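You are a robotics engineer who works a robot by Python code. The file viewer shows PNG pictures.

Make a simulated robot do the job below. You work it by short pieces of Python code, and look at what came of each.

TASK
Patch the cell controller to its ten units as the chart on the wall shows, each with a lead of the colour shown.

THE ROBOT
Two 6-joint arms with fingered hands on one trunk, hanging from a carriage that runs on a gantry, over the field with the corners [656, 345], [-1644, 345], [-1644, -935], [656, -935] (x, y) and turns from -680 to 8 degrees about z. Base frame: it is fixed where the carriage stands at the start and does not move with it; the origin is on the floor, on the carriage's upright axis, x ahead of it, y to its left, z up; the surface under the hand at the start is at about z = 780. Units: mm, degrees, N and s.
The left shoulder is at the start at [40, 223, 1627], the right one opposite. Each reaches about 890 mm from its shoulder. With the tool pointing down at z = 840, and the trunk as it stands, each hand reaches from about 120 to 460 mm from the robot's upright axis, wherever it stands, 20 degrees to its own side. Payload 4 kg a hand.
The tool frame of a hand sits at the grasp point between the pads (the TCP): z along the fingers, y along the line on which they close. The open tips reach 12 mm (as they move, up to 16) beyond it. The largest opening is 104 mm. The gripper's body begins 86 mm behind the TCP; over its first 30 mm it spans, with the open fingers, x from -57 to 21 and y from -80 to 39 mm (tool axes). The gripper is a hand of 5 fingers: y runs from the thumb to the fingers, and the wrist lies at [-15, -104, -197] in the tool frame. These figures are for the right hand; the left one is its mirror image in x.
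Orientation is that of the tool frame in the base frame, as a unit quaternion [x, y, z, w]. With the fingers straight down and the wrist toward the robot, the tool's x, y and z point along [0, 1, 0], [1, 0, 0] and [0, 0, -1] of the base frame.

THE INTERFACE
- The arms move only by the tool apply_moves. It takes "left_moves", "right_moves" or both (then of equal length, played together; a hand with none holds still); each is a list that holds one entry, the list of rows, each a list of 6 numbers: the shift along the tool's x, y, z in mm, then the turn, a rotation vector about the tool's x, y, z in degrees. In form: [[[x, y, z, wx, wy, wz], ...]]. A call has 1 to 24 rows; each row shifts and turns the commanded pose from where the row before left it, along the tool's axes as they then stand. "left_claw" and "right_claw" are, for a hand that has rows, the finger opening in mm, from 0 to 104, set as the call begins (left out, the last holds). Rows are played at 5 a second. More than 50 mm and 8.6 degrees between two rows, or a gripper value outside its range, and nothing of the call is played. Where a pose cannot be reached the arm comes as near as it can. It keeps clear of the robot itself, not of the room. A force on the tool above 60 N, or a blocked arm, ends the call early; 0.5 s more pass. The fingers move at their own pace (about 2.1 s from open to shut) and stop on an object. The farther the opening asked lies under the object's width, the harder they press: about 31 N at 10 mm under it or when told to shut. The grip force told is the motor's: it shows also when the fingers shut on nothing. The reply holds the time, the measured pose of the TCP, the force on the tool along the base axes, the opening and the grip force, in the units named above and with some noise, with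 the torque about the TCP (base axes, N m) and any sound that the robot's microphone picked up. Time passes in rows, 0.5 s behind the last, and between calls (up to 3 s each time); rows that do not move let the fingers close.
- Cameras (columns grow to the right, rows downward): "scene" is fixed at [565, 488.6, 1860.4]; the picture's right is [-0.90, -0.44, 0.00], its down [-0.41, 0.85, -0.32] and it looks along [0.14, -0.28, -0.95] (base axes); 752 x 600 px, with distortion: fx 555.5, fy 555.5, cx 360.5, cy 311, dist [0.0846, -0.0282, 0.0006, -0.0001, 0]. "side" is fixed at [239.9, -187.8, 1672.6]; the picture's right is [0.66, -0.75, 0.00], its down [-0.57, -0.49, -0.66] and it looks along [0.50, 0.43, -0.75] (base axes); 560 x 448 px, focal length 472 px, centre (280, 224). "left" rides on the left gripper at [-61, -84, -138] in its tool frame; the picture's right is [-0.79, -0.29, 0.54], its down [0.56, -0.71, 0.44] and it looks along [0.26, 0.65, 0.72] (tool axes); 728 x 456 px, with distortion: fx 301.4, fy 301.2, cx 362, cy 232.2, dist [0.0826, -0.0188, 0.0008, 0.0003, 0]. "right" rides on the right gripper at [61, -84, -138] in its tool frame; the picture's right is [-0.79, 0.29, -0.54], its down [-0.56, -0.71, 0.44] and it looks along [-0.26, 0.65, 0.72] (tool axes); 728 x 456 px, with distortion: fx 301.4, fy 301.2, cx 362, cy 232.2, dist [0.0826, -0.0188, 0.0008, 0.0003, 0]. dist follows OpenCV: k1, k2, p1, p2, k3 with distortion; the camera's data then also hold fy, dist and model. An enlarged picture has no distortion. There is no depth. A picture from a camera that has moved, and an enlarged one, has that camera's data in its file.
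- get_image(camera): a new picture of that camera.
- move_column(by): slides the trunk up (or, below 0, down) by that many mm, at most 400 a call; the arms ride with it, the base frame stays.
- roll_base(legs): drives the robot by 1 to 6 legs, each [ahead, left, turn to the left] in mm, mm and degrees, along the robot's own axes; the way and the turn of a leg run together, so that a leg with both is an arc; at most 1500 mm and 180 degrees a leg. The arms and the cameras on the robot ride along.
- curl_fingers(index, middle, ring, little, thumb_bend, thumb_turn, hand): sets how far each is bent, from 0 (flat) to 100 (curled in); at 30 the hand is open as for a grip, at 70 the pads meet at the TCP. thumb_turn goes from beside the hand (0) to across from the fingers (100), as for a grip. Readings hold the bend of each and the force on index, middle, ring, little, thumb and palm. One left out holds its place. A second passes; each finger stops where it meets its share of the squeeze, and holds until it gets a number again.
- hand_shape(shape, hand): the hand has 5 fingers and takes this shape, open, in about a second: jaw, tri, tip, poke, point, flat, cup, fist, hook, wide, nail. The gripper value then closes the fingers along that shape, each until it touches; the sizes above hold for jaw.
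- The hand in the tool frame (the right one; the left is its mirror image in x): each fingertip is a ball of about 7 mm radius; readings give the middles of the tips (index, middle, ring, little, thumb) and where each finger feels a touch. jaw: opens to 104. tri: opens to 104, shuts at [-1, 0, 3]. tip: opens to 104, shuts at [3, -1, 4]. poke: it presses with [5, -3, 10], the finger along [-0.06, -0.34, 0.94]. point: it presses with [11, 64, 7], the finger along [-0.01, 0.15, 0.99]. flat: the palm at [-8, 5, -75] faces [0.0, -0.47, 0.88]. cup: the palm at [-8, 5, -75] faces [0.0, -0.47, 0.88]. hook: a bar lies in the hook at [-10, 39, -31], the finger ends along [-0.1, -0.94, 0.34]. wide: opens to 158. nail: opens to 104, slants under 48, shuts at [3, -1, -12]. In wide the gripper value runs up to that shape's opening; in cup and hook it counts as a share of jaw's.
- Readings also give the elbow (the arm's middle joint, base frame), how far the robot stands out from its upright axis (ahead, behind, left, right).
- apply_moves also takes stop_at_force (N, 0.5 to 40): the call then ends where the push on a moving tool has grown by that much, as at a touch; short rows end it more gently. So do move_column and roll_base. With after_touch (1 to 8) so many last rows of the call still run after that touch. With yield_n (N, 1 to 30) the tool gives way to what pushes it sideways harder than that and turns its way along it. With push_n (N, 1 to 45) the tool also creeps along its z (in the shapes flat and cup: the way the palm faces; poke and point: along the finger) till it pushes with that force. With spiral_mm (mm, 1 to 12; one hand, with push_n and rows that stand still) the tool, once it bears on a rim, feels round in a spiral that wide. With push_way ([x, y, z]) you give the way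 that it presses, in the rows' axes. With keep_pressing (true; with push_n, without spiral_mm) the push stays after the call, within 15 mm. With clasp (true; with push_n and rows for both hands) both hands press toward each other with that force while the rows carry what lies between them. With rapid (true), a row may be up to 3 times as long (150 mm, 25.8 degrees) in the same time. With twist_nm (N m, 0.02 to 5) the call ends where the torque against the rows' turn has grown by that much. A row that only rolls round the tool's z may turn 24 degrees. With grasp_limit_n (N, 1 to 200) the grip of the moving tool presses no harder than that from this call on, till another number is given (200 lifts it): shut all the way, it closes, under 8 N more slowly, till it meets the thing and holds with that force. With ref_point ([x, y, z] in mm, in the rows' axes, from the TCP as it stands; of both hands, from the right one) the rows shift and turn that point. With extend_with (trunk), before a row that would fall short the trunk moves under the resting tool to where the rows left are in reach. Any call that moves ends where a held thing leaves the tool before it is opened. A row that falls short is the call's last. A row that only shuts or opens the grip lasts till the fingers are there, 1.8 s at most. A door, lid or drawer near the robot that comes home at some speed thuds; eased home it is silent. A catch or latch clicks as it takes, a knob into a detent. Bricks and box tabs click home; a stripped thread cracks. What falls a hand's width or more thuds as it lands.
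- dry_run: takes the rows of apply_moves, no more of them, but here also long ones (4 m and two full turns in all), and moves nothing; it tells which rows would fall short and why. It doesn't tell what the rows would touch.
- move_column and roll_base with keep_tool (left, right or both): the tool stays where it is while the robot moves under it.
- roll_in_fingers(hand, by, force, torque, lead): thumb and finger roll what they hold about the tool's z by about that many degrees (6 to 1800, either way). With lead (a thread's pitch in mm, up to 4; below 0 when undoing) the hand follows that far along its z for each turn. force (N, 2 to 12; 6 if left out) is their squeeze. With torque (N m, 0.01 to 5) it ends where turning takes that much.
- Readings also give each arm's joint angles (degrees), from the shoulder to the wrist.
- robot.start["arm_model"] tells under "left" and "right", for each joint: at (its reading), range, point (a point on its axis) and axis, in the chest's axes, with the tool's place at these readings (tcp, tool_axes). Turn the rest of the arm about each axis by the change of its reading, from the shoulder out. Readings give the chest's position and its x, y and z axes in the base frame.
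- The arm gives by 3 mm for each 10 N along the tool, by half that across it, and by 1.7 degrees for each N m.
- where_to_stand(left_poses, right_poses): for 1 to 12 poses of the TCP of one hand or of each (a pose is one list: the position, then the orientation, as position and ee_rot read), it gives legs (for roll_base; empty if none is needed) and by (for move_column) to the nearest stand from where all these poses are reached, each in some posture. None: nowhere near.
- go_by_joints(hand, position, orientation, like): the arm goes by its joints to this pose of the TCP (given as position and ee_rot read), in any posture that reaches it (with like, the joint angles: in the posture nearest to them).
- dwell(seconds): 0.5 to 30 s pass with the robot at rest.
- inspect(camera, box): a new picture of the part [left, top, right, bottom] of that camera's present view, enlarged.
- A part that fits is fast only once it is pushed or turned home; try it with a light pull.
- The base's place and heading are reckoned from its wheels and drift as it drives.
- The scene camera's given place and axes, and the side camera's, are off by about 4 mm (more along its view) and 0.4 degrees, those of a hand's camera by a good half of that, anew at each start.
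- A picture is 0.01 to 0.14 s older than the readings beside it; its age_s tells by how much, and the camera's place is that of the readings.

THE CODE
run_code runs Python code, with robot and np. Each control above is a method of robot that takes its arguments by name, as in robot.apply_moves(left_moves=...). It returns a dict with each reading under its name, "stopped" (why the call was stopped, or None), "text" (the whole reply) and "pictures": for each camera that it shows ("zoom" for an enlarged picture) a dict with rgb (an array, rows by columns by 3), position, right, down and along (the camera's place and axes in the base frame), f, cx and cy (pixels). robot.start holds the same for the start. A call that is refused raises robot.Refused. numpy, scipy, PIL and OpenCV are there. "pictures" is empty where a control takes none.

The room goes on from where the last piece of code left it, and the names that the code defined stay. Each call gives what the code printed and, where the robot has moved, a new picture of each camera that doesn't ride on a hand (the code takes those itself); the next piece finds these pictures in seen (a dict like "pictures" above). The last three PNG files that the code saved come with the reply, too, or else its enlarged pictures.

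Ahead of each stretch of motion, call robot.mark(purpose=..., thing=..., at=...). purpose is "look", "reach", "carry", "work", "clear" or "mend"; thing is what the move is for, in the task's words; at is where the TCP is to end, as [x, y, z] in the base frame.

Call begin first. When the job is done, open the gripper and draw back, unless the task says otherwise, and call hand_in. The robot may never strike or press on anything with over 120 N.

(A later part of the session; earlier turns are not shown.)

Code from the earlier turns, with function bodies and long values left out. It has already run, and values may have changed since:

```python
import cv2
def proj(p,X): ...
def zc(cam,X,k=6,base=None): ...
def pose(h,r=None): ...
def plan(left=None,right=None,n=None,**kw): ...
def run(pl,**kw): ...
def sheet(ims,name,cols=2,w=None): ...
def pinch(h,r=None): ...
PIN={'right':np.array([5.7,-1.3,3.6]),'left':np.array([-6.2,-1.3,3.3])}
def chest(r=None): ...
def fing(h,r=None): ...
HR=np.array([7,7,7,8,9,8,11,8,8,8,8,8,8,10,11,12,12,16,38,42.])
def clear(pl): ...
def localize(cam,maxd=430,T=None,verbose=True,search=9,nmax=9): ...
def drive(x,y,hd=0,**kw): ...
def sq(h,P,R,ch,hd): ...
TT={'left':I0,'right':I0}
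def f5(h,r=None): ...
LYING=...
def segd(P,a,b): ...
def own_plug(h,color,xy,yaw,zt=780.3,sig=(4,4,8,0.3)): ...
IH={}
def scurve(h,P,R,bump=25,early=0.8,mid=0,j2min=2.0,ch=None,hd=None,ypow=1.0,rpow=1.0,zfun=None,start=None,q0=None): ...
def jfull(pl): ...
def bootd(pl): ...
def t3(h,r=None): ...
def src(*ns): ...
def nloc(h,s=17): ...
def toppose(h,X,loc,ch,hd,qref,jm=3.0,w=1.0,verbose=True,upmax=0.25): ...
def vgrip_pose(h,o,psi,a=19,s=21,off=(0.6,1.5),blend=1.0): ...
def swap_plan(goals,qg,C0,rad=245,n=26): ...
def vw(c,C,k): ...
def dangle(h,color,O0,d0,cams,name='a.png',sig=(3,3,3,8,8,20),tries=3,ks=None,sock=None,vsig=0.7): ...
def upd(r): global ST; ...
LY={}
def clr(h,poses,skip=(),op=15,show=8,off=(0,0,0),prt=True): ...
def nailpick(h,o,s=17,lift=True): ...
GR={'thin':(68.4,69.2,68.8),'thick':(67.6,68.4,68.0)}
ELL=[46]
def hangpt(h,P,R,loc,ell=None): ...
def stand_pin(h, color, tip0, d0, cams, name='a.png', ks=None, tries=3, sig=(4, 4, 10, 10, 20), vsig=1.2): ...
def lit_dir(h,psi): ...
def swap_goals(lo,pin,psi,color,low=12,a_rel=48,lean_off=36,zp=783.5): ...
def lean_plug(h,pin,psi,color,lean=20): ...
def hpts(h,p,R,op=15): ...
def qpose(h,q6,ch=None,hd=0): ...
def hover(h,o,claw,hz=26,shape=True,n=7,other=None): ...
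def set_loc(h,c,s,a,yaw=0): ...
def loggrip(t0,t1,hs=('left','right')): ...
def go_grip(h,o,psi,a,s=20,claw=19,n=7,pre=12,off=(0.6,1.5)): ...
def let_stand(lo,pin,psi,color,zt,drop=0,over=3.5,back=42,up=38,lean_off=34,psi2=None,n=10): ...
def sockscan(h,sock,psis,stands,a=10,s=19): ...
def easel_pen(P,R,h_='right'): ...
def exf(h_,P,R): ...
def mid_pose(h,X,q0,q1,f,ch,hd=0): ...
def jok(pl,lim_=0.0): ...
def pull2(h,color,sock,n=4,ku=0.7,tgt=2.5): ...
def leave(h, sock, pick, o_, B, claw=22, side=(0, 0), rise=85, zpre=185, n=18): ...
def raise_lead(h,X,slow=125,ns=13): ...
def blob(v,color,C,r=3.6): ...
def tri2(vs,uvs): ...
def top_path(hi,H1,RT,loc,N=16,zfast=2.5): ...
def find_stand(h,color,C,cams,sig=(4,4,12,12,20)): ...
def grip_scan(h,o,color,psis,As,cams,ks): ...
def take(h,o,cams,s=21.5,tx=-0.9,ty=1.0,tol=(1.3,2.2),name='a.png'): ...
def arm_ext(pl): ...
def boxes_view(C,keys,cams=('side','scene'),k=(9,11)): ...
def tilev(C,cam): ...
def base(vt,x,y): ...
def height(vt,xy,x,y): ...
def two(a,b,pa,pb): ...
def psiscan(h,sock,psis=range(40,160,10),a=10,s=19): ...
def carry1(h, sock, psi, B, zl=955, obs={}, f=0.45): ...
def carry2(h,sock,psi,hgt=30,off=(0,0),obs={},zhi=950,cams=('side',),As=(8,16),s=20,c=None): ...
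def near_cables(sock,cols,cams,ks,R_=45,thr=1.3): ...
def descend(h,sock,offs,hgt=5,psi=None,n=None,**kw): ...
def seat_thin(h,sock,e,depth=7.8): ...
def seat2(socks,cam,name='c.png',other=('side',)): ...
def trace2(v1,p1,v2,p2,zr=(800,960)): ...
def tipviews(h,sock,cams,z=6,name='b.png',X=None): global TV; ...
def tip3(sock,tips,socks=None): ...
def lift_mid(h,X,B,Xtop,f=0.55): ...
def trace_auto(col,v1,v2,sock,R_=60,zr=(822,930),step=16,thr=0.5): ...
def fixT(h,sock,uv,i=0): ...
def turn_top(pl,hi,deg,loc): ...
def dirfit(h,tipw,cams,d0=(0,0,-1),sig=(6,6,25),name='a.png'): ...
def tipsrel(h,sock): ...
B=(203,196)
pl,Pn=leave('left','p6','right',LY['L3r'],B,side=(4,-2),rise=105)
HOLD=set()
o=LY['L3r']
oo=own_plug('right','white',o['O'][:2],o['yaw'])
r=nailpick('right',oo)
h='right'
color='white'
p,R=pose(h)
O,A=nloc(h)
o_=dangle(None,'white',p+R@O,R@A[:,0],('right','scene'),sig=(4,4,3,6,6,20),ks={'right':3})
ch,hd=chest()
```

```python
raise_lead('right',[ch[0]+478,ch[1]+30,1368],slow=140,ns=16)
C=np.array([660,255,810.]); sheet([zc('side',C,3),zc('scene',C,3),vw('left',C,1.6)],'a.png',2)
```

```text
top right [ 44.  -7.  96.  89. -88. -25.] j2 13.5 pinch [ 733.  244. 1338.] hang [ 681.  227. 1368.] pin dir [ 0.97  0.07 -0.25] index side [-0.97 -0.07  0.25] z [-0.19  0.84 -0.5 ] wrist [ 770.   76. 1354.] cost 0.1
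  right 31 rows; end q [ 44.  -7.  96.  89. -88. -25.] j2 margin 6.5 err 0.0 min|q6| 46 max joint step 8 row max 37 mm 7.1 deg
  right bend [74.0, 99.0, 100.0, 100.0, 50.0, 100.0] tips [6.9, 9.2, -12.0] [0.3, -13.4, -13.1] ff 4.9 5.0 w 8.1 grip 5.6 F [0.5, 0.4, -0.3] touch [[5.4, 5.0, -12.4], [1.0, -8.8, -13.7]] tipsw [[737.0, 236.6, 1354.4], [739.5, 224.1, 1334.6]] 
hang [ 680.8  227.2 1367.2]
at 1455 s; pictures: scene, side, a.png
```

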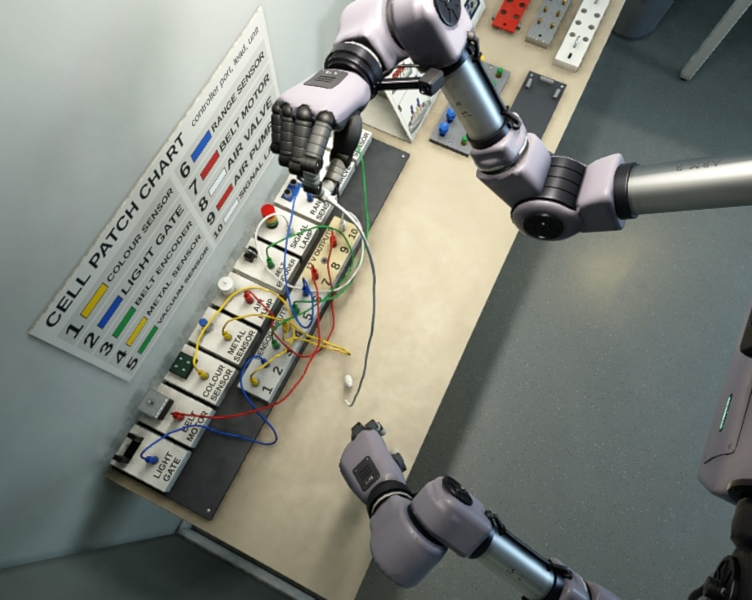

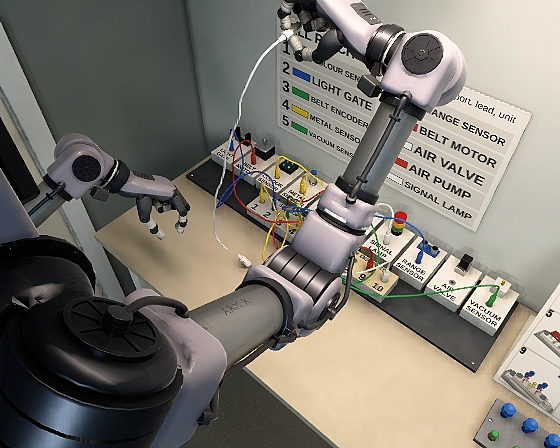

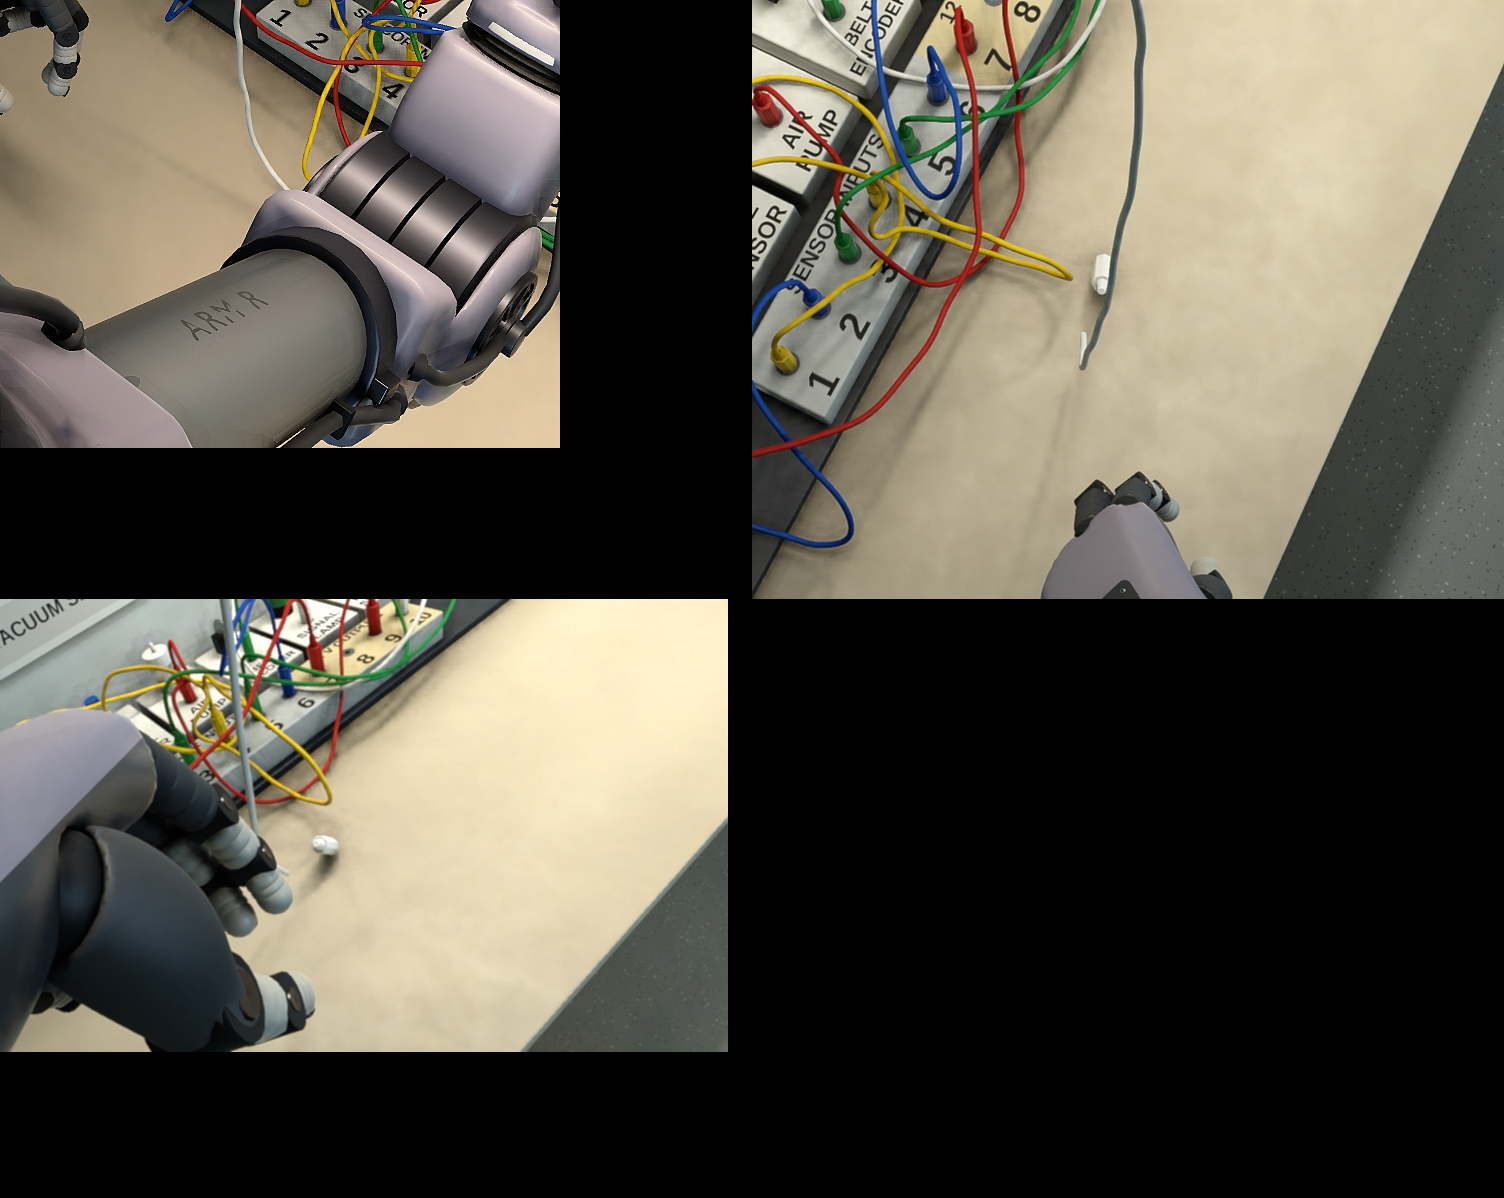

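```python
v1=zc('scene',C,3); v2=vw('left',C,1.6)
X,res=tri2([v1,v2],[np.array([1101-752,273.]),np.array([326,845-599.])]); print(X,res)
v1=zc('scene',X,6); v2=vw('left',X,4); sheet([v1,v2],'b.png',2)
o=stand_pin('left','white',X[:2]+[0,-20],[0,-0.75,-0.65],('scene','left'),sig=(5,5,15,15,20),tries=4)
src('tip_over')
```

```text
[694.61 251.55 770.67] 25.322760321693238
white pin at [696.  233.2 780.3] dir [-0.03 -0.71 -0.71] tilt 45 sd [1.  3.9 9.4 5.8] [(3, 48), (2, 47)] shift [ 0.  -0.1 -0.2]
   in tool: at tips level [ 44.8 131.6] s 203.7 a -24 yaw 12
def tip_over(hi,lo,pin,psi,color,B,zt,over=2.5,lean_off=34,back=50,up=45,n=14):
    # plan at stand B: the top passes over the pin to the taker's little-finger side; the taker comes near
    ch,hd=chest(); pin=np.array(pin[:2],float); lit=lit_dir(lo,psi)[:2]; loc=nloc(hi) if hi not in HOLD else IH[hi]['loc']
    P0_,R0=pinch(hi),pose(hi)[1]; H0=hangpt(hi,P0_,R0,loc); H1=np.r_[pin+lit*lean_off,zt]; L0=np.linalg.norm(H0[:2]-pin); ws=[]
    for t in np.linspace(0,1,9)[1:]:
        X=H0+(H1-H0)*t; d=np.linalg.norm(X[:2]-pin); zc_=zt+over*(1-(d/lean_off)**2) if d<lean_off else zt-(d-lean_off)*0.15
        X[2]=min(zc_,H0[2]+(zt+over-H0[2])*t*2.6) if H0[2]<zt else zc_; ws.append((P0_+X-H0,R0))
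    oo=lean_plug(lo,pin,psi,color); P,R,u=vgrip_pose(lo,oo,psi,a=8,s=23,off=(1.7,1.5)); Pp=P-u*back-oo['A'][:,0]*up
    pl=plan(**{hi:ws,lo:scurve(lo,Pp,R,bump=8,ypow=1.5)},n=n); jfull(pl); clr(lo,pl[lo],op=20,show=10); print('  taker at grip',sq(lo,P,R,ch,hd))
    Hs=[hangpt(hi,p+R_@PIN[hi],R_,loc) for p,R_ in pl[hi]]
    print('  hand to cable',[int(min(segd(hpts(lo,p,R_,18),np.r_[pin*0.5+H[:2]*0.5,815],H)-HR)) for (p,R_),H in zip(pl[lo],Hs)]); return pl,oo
at 1458 s; pictures: b.png, a.png
```

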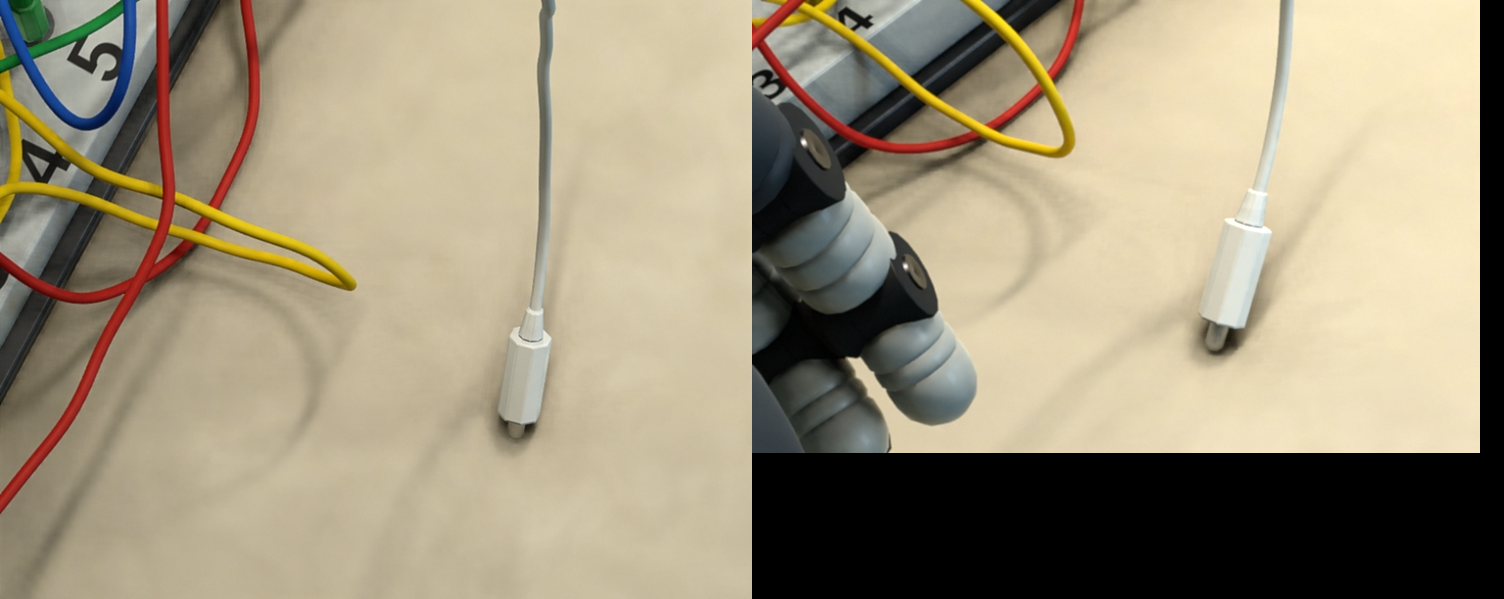

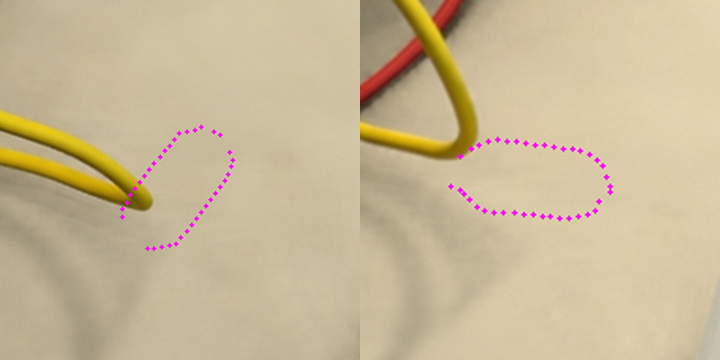

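```python
X0,res=tri2([v1,v2],[np.array([516,431.]),np.array([1216-752,342.])]); X1,res1=tri2([v1,v2],[np.array([535,311.]),np.array([1258-752,192.])]); print(X0,res,X1,res1)
d0=(X0-X1)/np.linalg.norm(X0-X1)
o=stand_pin('left','white',X0[:2],d0,('scene','left'),sig=(3,3,8,8,20),tries=3)
```

```text
[632.14 272.75 783.25] 1.308827829244251 [641.5  241.3  816.81] 1.6145538164479376
white pin at [632.4 274.5 780.3] dir [-0.2   0.68 -0.7 ] tilt 45 sd [0.2 0.4 0.8 1.7] [(64, 73), (63, 80)] shift [ 0.   0.6 -0.7]
   in tool: at tips level [-320.   283.5] s 381.3 a 58 yaw -28
at 1458 s; pictures: a.png
```

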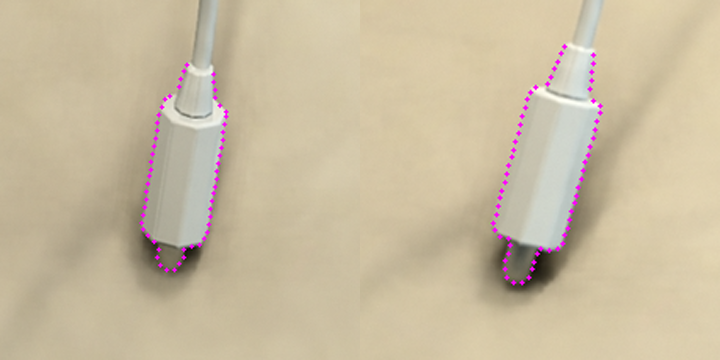

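```python
va=vw('scene',None,1); vb=vw('side',None,1)
va=zc('scene',np.array([660,240,1080.]),2); vb=zc('side',np.array([660,240,1100.]),1.4)
ims=[]
H=hangpt('right',pinch('right'),pose('right')[1],nloc('right'))
for v in (va,vb):
    im=v['rgb'].copy()
    for z in range(850,1400,100):
        u=proj(v,np.r_[H[:2],z]); cv2.circle(im,(int(u[0]),int(u[1])),2,(255,0,255),-1)
    ims.append(im)
sheet(ims,'a.png',2); print(H)
```

```text
[ 680.85  227.23 1367.17]
at 1458 s; pictures: a.png
```

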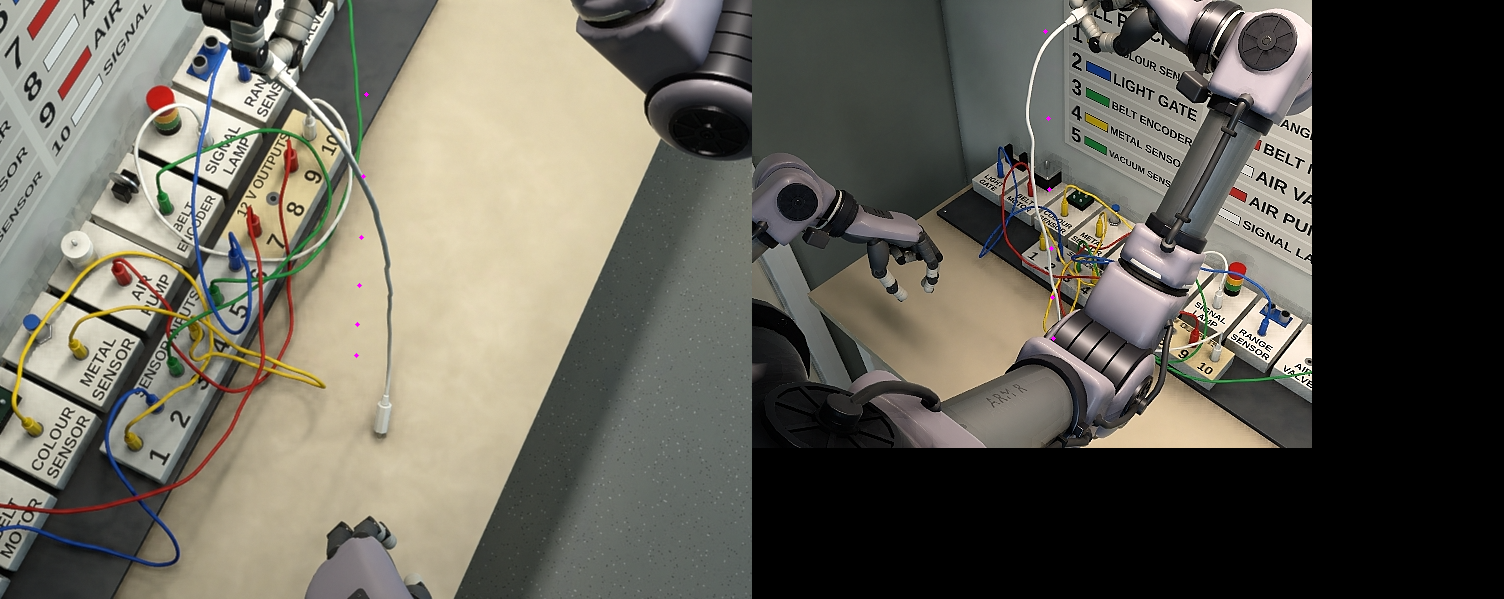

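```python
def tip_over2(hi,lo,pin,psi,color,zt,dH=(0,0),over=2.5,lean_off=34,back=50,up=45,n=14):
    ch,hd=chest(); pin=np.array(pin[:2],float); lit=lit_dir(lo,psi)[:2]; loc=nloc(hi) if hi not in HOLD else IH[hi]['loc']; pv=pin+dH
    P0_,R0=pinch(hi),pose(hi)[1]; H0=hangpt(hi,P0_,R0,loc); H1=np.r_[pv+lit*lean_off,zt]; ws=[]
    for t in np.linspace(0,1,9)[1:]:
        X=H0+(H1-H0)*t; d=np.linalg.norm(X[:2]-pv); zc_=zt+over*(1-(d/lean_off)**2) if d<lean_off else zt-(d-lean_off)*0.15
        X[2]=min(zc_,H0[2]+(zt+over-H0[2])*t*2.6) if H0[2]<zt else zc_; ws.append((P0_+X-H0,R0))
    oo=lean_plug(lo,pin,psi,color); P,R,u=vgrip_pose(lo,oo,psi,a=8,s=23,off=(1.7,1.5)); Pp=P-u*back-oo['A'][:,0]*up
    pl=plan(**{hi:ws,lo:scurve(lo,Pp,R,bump=8,ypow=1.5)},n=n); jfull(pl); clr(lo,pl[lo],op=20,show=10); print('  taker at grip',sq(lo,P,R,ch,hd),'H1',H1.round(0))
    Hs=[hangpt(hi,p+R_@PIN[hi],R_,loc)-np.r_[dH,0] for p,R_ in pl[hi]]
    print('  hand to cable',[int(min(segd(hpts(lo,p,R_,18),np.r_[pin*0.5+H[:2]*0.5,815],H)-HR)) for (p,R_),H in zip(pl[lo],Hs)]); return pl,oo
pin=o['tip'][:2]
for psi in (115,130):
    pl,oo=tip_over2('right','left',pin,psi,color,1386,dH=(22,-5)); print(psi,jok(pl))
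```

```text
left 14 rows; end q [  4.   3.  90.  43. -68. -22.] j2 margin 14.2 err 0.0 min|q6| 68 max joint step 3 row max 12 mm 0.9 deg
  right 14 rows; end q [ 45. -20.  96.  76. -89. -25.] j2 margin 1.0 err 0.0 min|q6| 88 max joint step 1 row max 6 mm 0.0 deg
   left clear: >10
  taker at grip [  0  -6  89  35 -65 -25] e0 j6 H1 [ 669.  300. 1386.]
  hand to cable [133, 124, 116, 107, 98, 90, 81, 74, 67, 60, 54, 50, 45, 43]
115 True
  left 14 rows; end q [ 13.   3.  78.  47. -77. -35.] j2 margin 14.0 err 0.0 min|q6| 76 max joint step 5 row max 13 mm 1.8 deg
  right 14 rows; end q [ 46. -18.  94.  77. -89. -25.] j2 margin 2.4 err 0.0 min|q6| 88 max joint step 1 row max 6 mm 0.0 deg
   left clear: >10
  taker at grip [  7  -4  82  41 -74 -36] e0 j8 H1 [ 676.  296. 1386.]
  hand to cable [133, 123, 113, 104, 94, 85, 76, 67, 60, 54, 49, 46, 44, 43]
130 True
at 1458 s; pictures: none, as the robot has not moved
```

```python
robot.mark(purpose='reach',thing='standing plug of the white lead',at=[float(v) for v in pl['left'][-1][0]])
r=run(pl); r=upd(robot.hand_shape(shape='tri',hand='left')); fing('right')
TT['left']=localize('left',T=TT['left'],maxd=600) or TT['left']
C=np.r_[pin,805]; sheet([zc('scene',C,4),vw('left',C,2),zc('side',C,4)],'b.png',2)
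```

```text
right bend [74.0, 99.0, 100.0, 100.0, 50.0, 100.0] tips [6.9, 9.2, -12.0] [0.3, -13.4, -13.1] ff 5.0 5.3 w 8.1 grip 5.2 F [0.4, -0.2, 0.4] touch [[4.8, 5.7, -11.9], [1.8, -7.7, -11.7]] tipsw [[731.5, 304.9, 1373.8], [734.0, 292.4, 1354.0]] 
left 4 marks, residual med 0.02 max 0.06 panel-odom at pinch [0.97 1.12 1.15] rot [ 0.13  0.02 -0.04]
at 1463 s; pictures: scene, side, b.png
```

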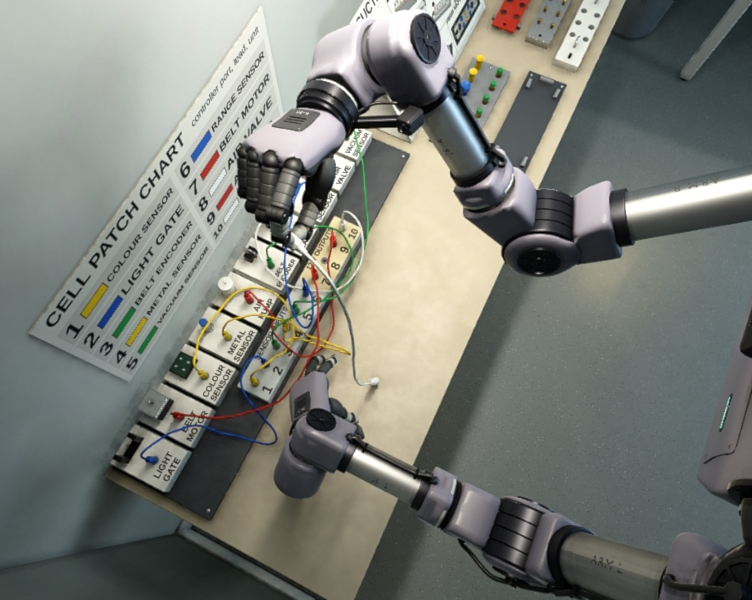

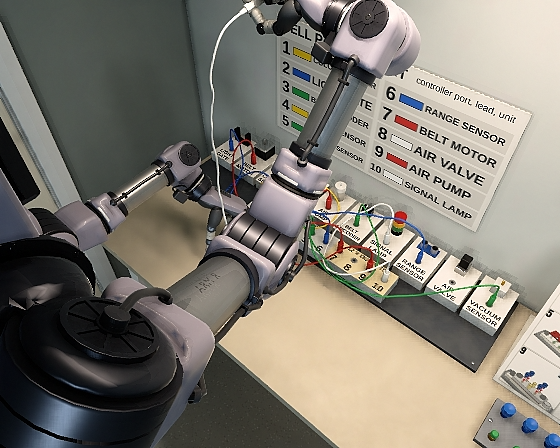

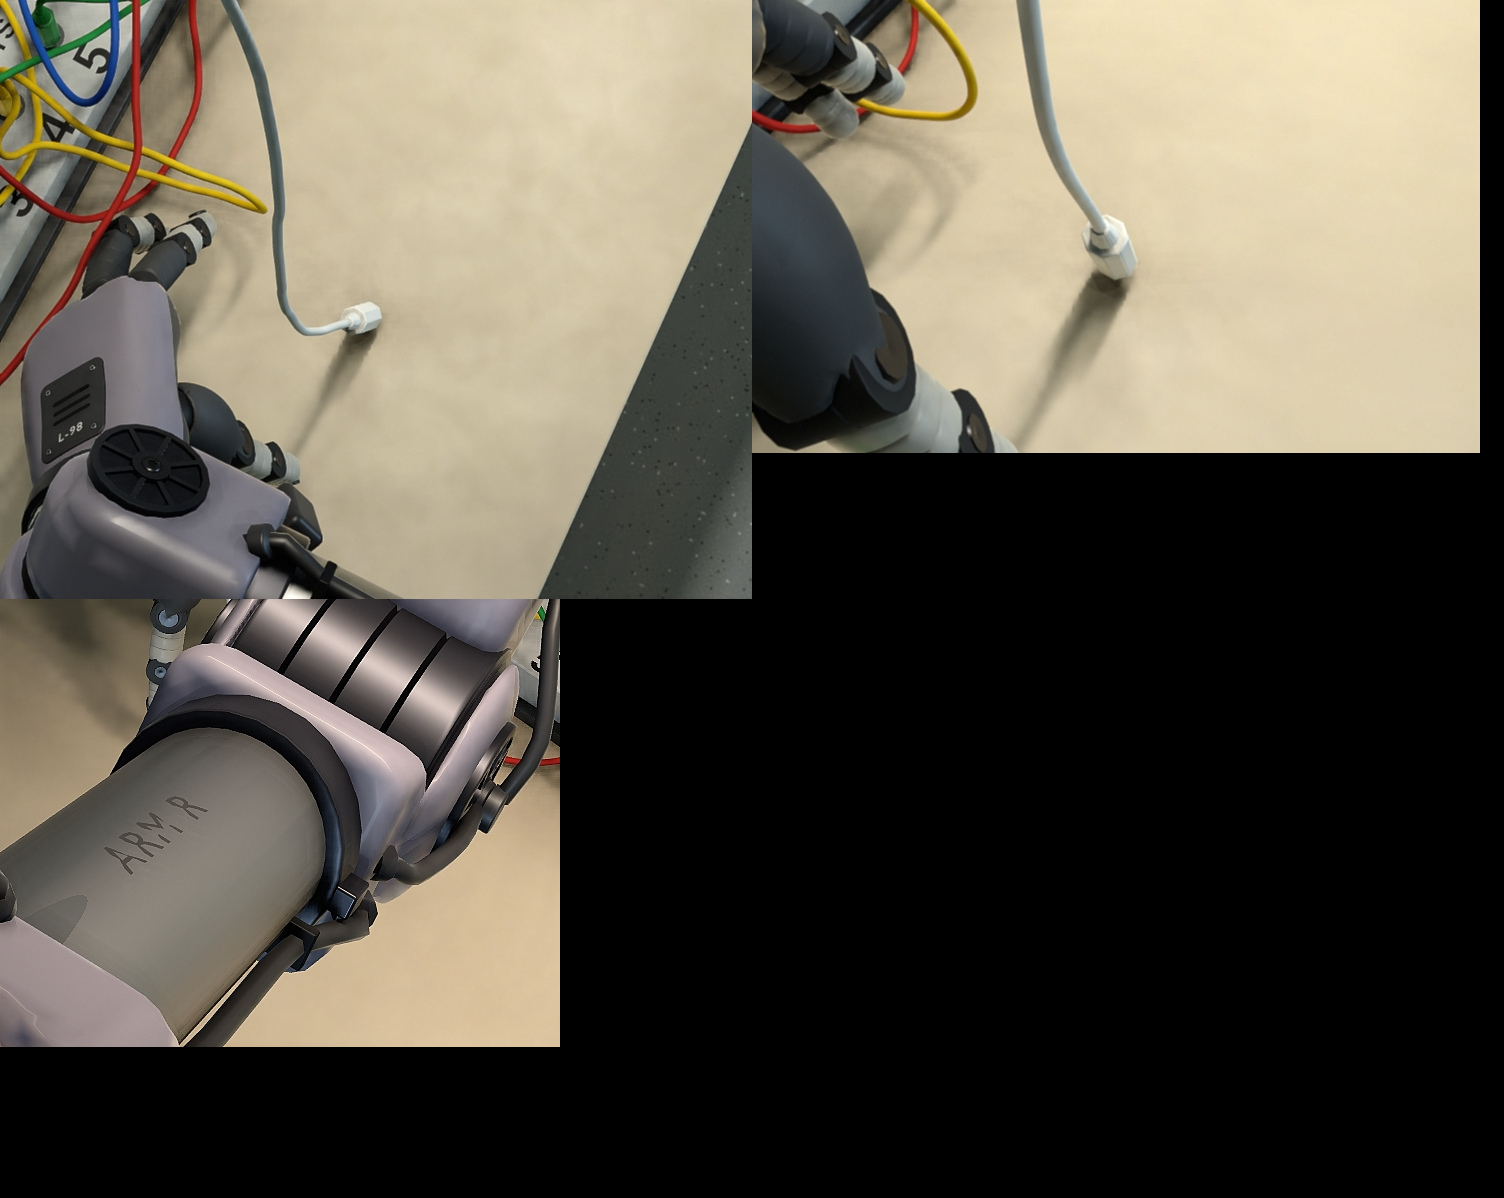

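```python
v1=zc('scene',C,6); v2=vw('left',C,3.5)
o=stand_pin('left','white',pin,[-0.15,-0.4,-0.9],('left','scene'),sig=(3,3,10,10,20),tries=4)
grip_scan('left',o,color,(115,125,135,145),(8,12,16),('left','scene'),(1.5,4))
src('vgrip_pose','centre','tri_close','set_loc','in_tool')
```

```text
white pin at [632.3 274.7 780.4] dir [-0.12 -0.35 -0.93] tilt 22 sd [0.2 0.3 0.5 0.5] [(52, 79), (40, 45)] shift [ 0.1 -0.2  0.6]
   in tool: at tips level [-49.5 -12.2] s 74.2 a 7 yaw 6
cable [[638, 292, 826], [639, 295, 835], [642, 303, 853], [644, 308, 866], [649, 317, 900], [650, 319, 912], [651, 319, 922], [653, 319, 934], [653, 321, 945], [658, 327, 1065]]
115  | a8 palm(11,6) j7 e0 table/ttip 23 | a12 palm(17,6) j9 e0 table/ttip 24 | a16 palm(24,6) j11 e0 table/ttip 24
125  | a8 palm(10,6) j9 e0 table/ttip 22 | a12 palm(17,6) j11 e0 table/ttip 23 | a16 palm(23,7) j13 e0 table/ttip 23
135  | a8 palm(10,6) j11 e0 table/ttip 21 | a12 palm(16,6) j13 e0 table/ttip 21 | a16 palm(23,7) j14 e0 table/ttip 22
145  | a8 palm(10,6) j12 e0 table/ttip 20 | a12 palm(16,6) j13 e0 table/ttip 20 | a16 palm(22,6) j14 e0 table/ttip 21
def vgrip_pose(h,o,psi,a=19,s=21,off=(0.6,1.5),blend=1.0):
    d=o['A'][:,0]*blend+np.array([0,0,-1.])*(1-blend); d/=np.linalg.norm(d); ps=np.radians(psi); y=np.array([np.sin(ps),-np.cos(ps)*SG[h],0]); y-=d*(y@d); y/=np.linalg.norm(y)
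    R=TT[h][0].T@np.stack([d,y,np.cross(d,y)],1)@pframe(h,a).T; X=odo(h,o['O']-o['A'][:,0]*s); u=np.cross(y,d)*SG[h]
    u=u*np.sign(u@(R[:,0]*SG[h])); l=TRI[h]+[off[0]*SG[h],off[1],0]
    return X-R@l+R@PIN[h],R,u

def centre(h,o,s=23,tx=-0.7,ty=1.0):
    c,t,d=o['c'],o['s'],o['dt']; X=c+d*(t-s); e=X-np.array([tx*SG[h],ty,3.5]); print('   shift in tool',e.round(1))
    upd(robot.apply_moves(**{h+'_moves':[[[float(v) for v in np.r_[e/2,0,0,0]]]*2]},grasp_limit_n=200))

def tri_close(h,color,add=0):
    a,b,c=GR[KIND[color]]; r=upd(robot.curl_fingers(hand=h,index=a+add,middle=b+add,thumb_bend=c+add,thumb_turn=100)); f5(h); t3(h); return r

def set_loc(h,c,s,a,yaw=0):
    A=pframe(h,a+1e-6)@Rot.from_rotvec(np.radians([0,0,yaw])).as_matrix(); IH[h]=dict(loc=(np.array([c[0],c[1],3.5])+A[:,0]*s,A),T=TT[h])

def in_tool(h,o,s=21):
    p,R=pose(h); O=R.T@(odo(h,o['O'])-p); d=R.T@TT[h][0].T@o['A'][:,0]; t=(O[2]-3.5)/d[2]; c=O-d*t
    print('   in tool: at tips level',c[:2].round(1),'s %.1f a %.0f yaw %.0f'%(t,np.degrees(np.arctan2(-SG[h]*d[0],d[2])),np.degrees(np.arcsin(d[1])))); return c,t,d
at 1468 s; pictures: a.png
```

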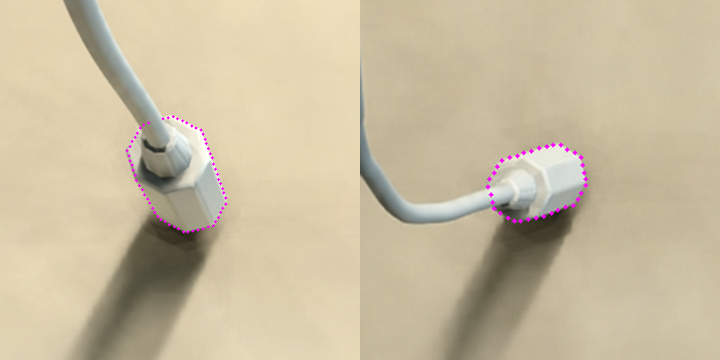

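```python
o=stand_pin('left','white',o['tip'][:2],o['A'][:,0],('left','scene'),sig=(2,2,5,5,20),tries=2)
go_grip('left',o,135,14,s=20.5,claw=23,off=(1.2,1.5))
o=stand_pin('left','white',o['tip'][:2],o['A'][:,0],('left','scene'),sig=(2,2,6,6,20)); print(GR)
```

```text
white pin at [632.3 274.8 780.4] dir [-0.12 -0.35 -0.93] tilt 22 sd [0.1 0.3 0.5 0.4] [(63, 79), (33, 45)] shift [ 0.1 -0.2  0.7]
   in tool: at tips level [-49.5 -11.8] s 74.2 a 7 yaw 6
  left 7 rows; end q [  7.   2.  77.  59. -73. -44.] j2 margin 13.0 err 0.0 min|q6| 73 max joint step 3 row max 12 mm 2.3 deg
   left clear: >12
  left t 1472.1 w 23.4 ff [0.0, 0.0, 0.1, 0.0, 0.1, 0.1] F [-0.4, -1.0, -0.4] grip pt [636.  286.5 803.8] []
white pin at [633.1 275.3 780.5] dir [-0.13 -0.36 -0.93] tilt 22 sd [0.3 0.3 0.5 0.3] [(70, 103), (39, 45)] shift [0.2 0.9 0.4]
   in tool: at tips level [-0.2  1.1] s 18.6 a 13 yaw -2
{'thin': (68.8, 70.2, 69.3), 'thick': (68.2, 69.3, 68.6)}
at 1472 s; pictures: scene, side, a.png
```

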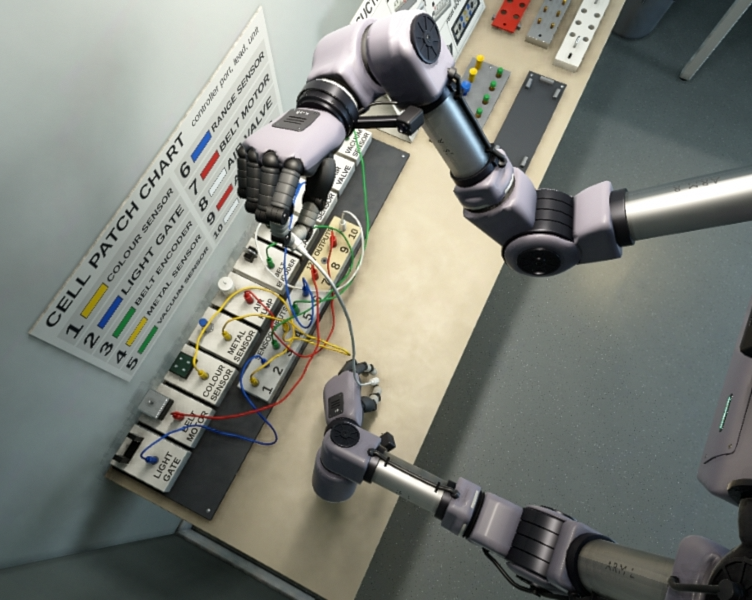

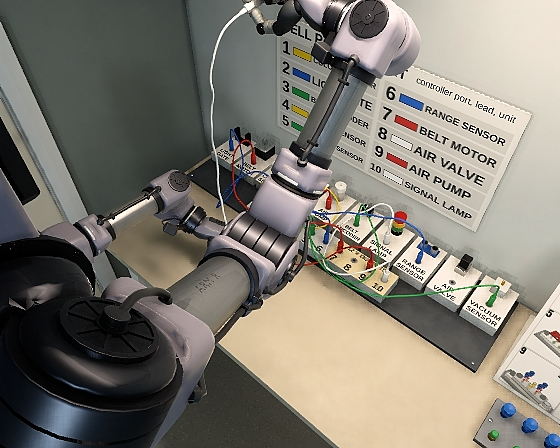

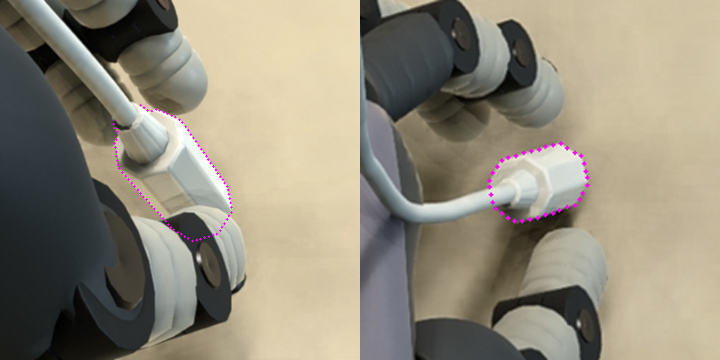

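```python
o=take('left',o,('left','scene'),s=20,tx=-1.5); print(o.get('closed'))
```

```text
shift in tool [-2.   0.1 -1.3]
white pin at [634.2 274.6 780.5] dir [-0.12 -0.36 -0.92] tilt 22 sd [0.3 0.4 0.5 0.4] [(54, 100), (39, 45)] shift [0.2 1.4 1.5]
   in tool: at tips level [1.7 2. ] s 22.2 a 13 yaw -2
  left t 1474.3 w 7.0 ff [1.8, 5.7, 0.1, 0.0, 7.2, 0.1] F [0.3, -0.4, -0.2] grip pt [635.6 286.7 807.5] []
   tips [[-6.0, 9.4, 4.1], [9.8, 9.4, 3.7], [0.3, -11.8, 3.1]] touch [[-3.2, 5.2, 3.1], [5.8, 6.2, 5.3], [0.0, -5.7, 2.6]] tq [0.02, 0.0, 0.01]
white pin at [629.7 278.  780.6] dir [-0.29 -0.23 -0.93] tilt 22 sd [0.3 0.4 0.6 0.4] [(56, 117), (17, 45)] shift [0.3 1.3 1.8]
   in tool: at tips level [1.5 3.1] s 21.8 a 12 yaw -14
True
at 1474 s; pictures: scene, side, a.png
```

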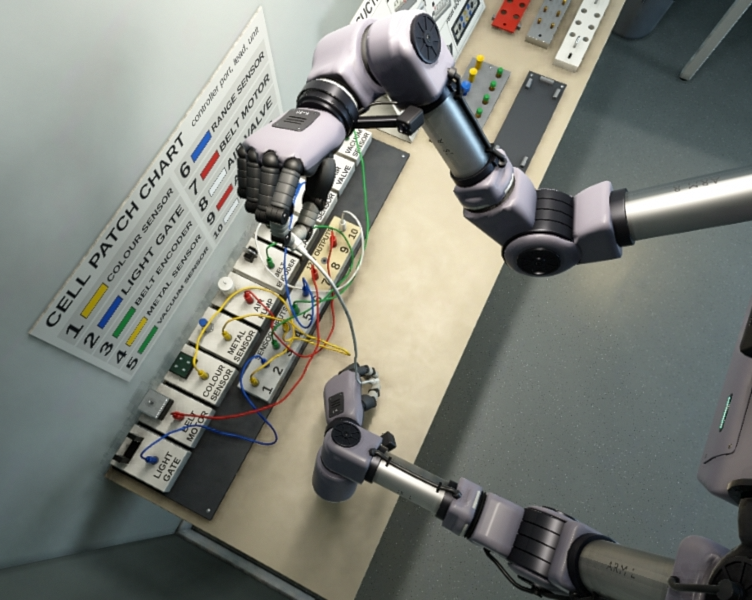

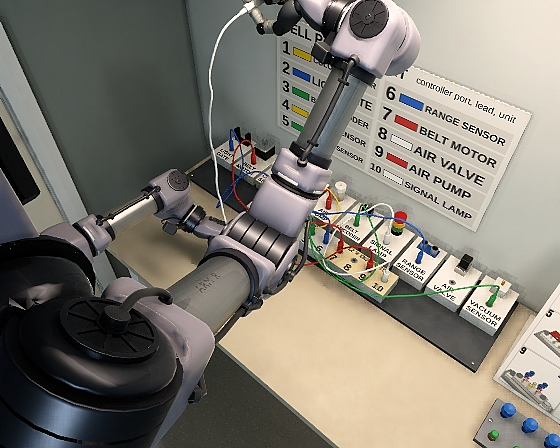

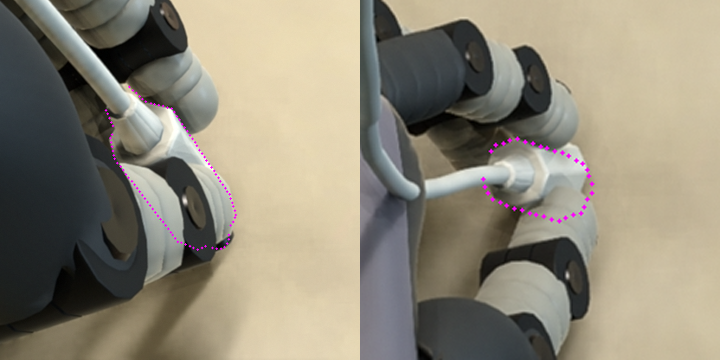

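```python
set_loc('left',(1.5,0),21.5,13,-3); IH['right']=dict(loc=nloc('right'),T=TT['right']); HOLD={'left'}
ch,hd=chest(); pin=np.array([ch[0]+467,ch[1]-52])
G,QG=swap_goals('right',pin,130,color,a_rel=44,low=19,zp=791,lean_off=32)
pl=swap_plan(G,QG,[ch[0]+490,ch[1]+25,1095],rad=245); jfull(pl); clear(pl); mx=bootd(pl); print(jok(pl),mx)
for k in pl: clr(k,pl[k],op=12,show=20); print(k,[(p+R@PIN[k]).round(0).astype(int).tolist() for p,R in pl[k]][::3])
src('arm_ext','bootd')
```

```text
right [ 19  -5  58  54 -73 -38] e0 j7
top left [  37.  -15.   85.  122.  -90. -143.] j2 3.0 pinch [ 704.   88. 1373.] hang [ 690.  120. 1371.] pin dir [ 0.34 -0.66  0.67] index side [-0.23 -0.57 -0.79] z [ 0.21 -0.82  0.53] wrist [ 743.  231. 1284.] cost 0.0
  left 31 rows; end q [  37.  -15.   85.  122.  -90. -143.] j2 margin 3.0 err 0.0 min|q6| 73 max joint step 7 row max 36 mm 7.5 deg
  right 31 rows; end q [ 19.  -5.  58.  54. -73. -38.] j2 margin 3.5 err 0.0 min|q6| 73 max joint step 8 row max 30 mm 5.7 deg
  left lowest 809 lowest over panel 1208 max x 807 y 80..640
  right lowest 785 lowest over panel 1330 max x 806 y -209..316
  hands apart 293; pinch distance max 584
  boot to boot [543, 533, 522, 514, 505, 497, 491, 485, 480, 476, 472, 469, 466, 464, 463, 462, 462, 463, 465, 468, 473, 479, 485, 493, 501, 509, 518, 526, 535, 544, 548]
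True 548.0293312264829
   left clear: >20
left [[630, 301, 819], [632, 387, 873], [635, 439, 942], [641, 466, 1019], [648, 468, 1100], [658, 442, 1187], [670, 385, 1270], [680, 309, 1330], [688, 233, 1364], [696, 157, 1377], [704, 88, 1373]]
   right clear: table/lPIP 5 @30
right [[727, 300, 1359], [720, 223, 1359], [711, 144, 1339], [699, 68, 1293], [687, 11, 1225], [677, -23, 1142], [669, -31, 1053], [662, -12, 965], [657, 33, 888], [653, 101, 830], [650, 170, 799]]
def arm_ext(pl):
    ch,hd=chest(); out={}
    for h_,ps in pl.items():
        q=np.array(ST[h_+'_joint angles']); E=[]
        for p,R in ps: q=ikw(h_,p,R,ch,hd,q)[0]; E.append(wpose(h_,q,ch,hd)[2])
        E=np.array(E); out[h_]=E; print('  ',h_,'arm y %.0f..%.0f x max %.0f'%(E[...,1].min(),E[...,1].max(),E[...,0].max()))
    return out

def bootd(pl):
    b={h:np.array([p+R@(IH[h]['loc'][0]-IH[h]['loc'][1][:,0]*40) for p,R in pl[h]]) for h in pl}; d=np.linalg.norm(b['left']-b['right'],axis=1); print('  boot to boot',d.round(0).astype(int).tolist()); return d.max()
at 1474 s; pictures: none, as the robot has not moved
```

```python
robot.mark(purpose='carry',thing='white lead: stand its first plug upright',at=[float(v) for v in pl['right'][-1][0]])
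r=run(pl); print(r['stopped']); f5('left'); t3('left'); fing('right')
p,R=pose('right'); O,A=IH['right']['loc']; Ow=p+R@O; dw=R@A[:,0]; print(Ow,dw)
sheet([vw('right',Ow,3),zc('scene',Ow,6),zc('side',Ow,6),zc('scene',pinch('left'),4)],'b.png',2)
```

```text
None
  left t 1481.7 w 6.9 ff [2.1, 6.4, 0.1, 0.0, 7.4, 0.0] F [-0.6, 0.0, 0.5] grip pt [ 704.3   91.5 1380.5] []
   tips [[-6.0, 9.4, 4.1], [9.9, 9.0, 2.7], [0.3, -11.8, 3.1]] touch [[-2.1, 5.6, 1.6], [6.1, 4.3, 4.7], [-0.3, -6.0, 2.1]] tq [0.0, -0.02, 0.02]
  right bend [74.0, 99.0, 100.0, 100.0, 50.0, 100.0] tips [6.7, 8.7, -11.3] [1.0, -11.9, -14.3] ff 4.0 4.1 w 6.8 grip 5.7 F [1.4, 0.1, 0.8] touch [[6.1, 4.5, -12.1], [2.1, -6.3, -13.1]] tipsw [[664.4, 169.2, 811.4], [652.2, 151.5, 809.1]] 
[665.44 151.28 797.88] [ 0.46 -0.55 -0.7 ]
at 1482 s; pictures: scene, side, b.png
```

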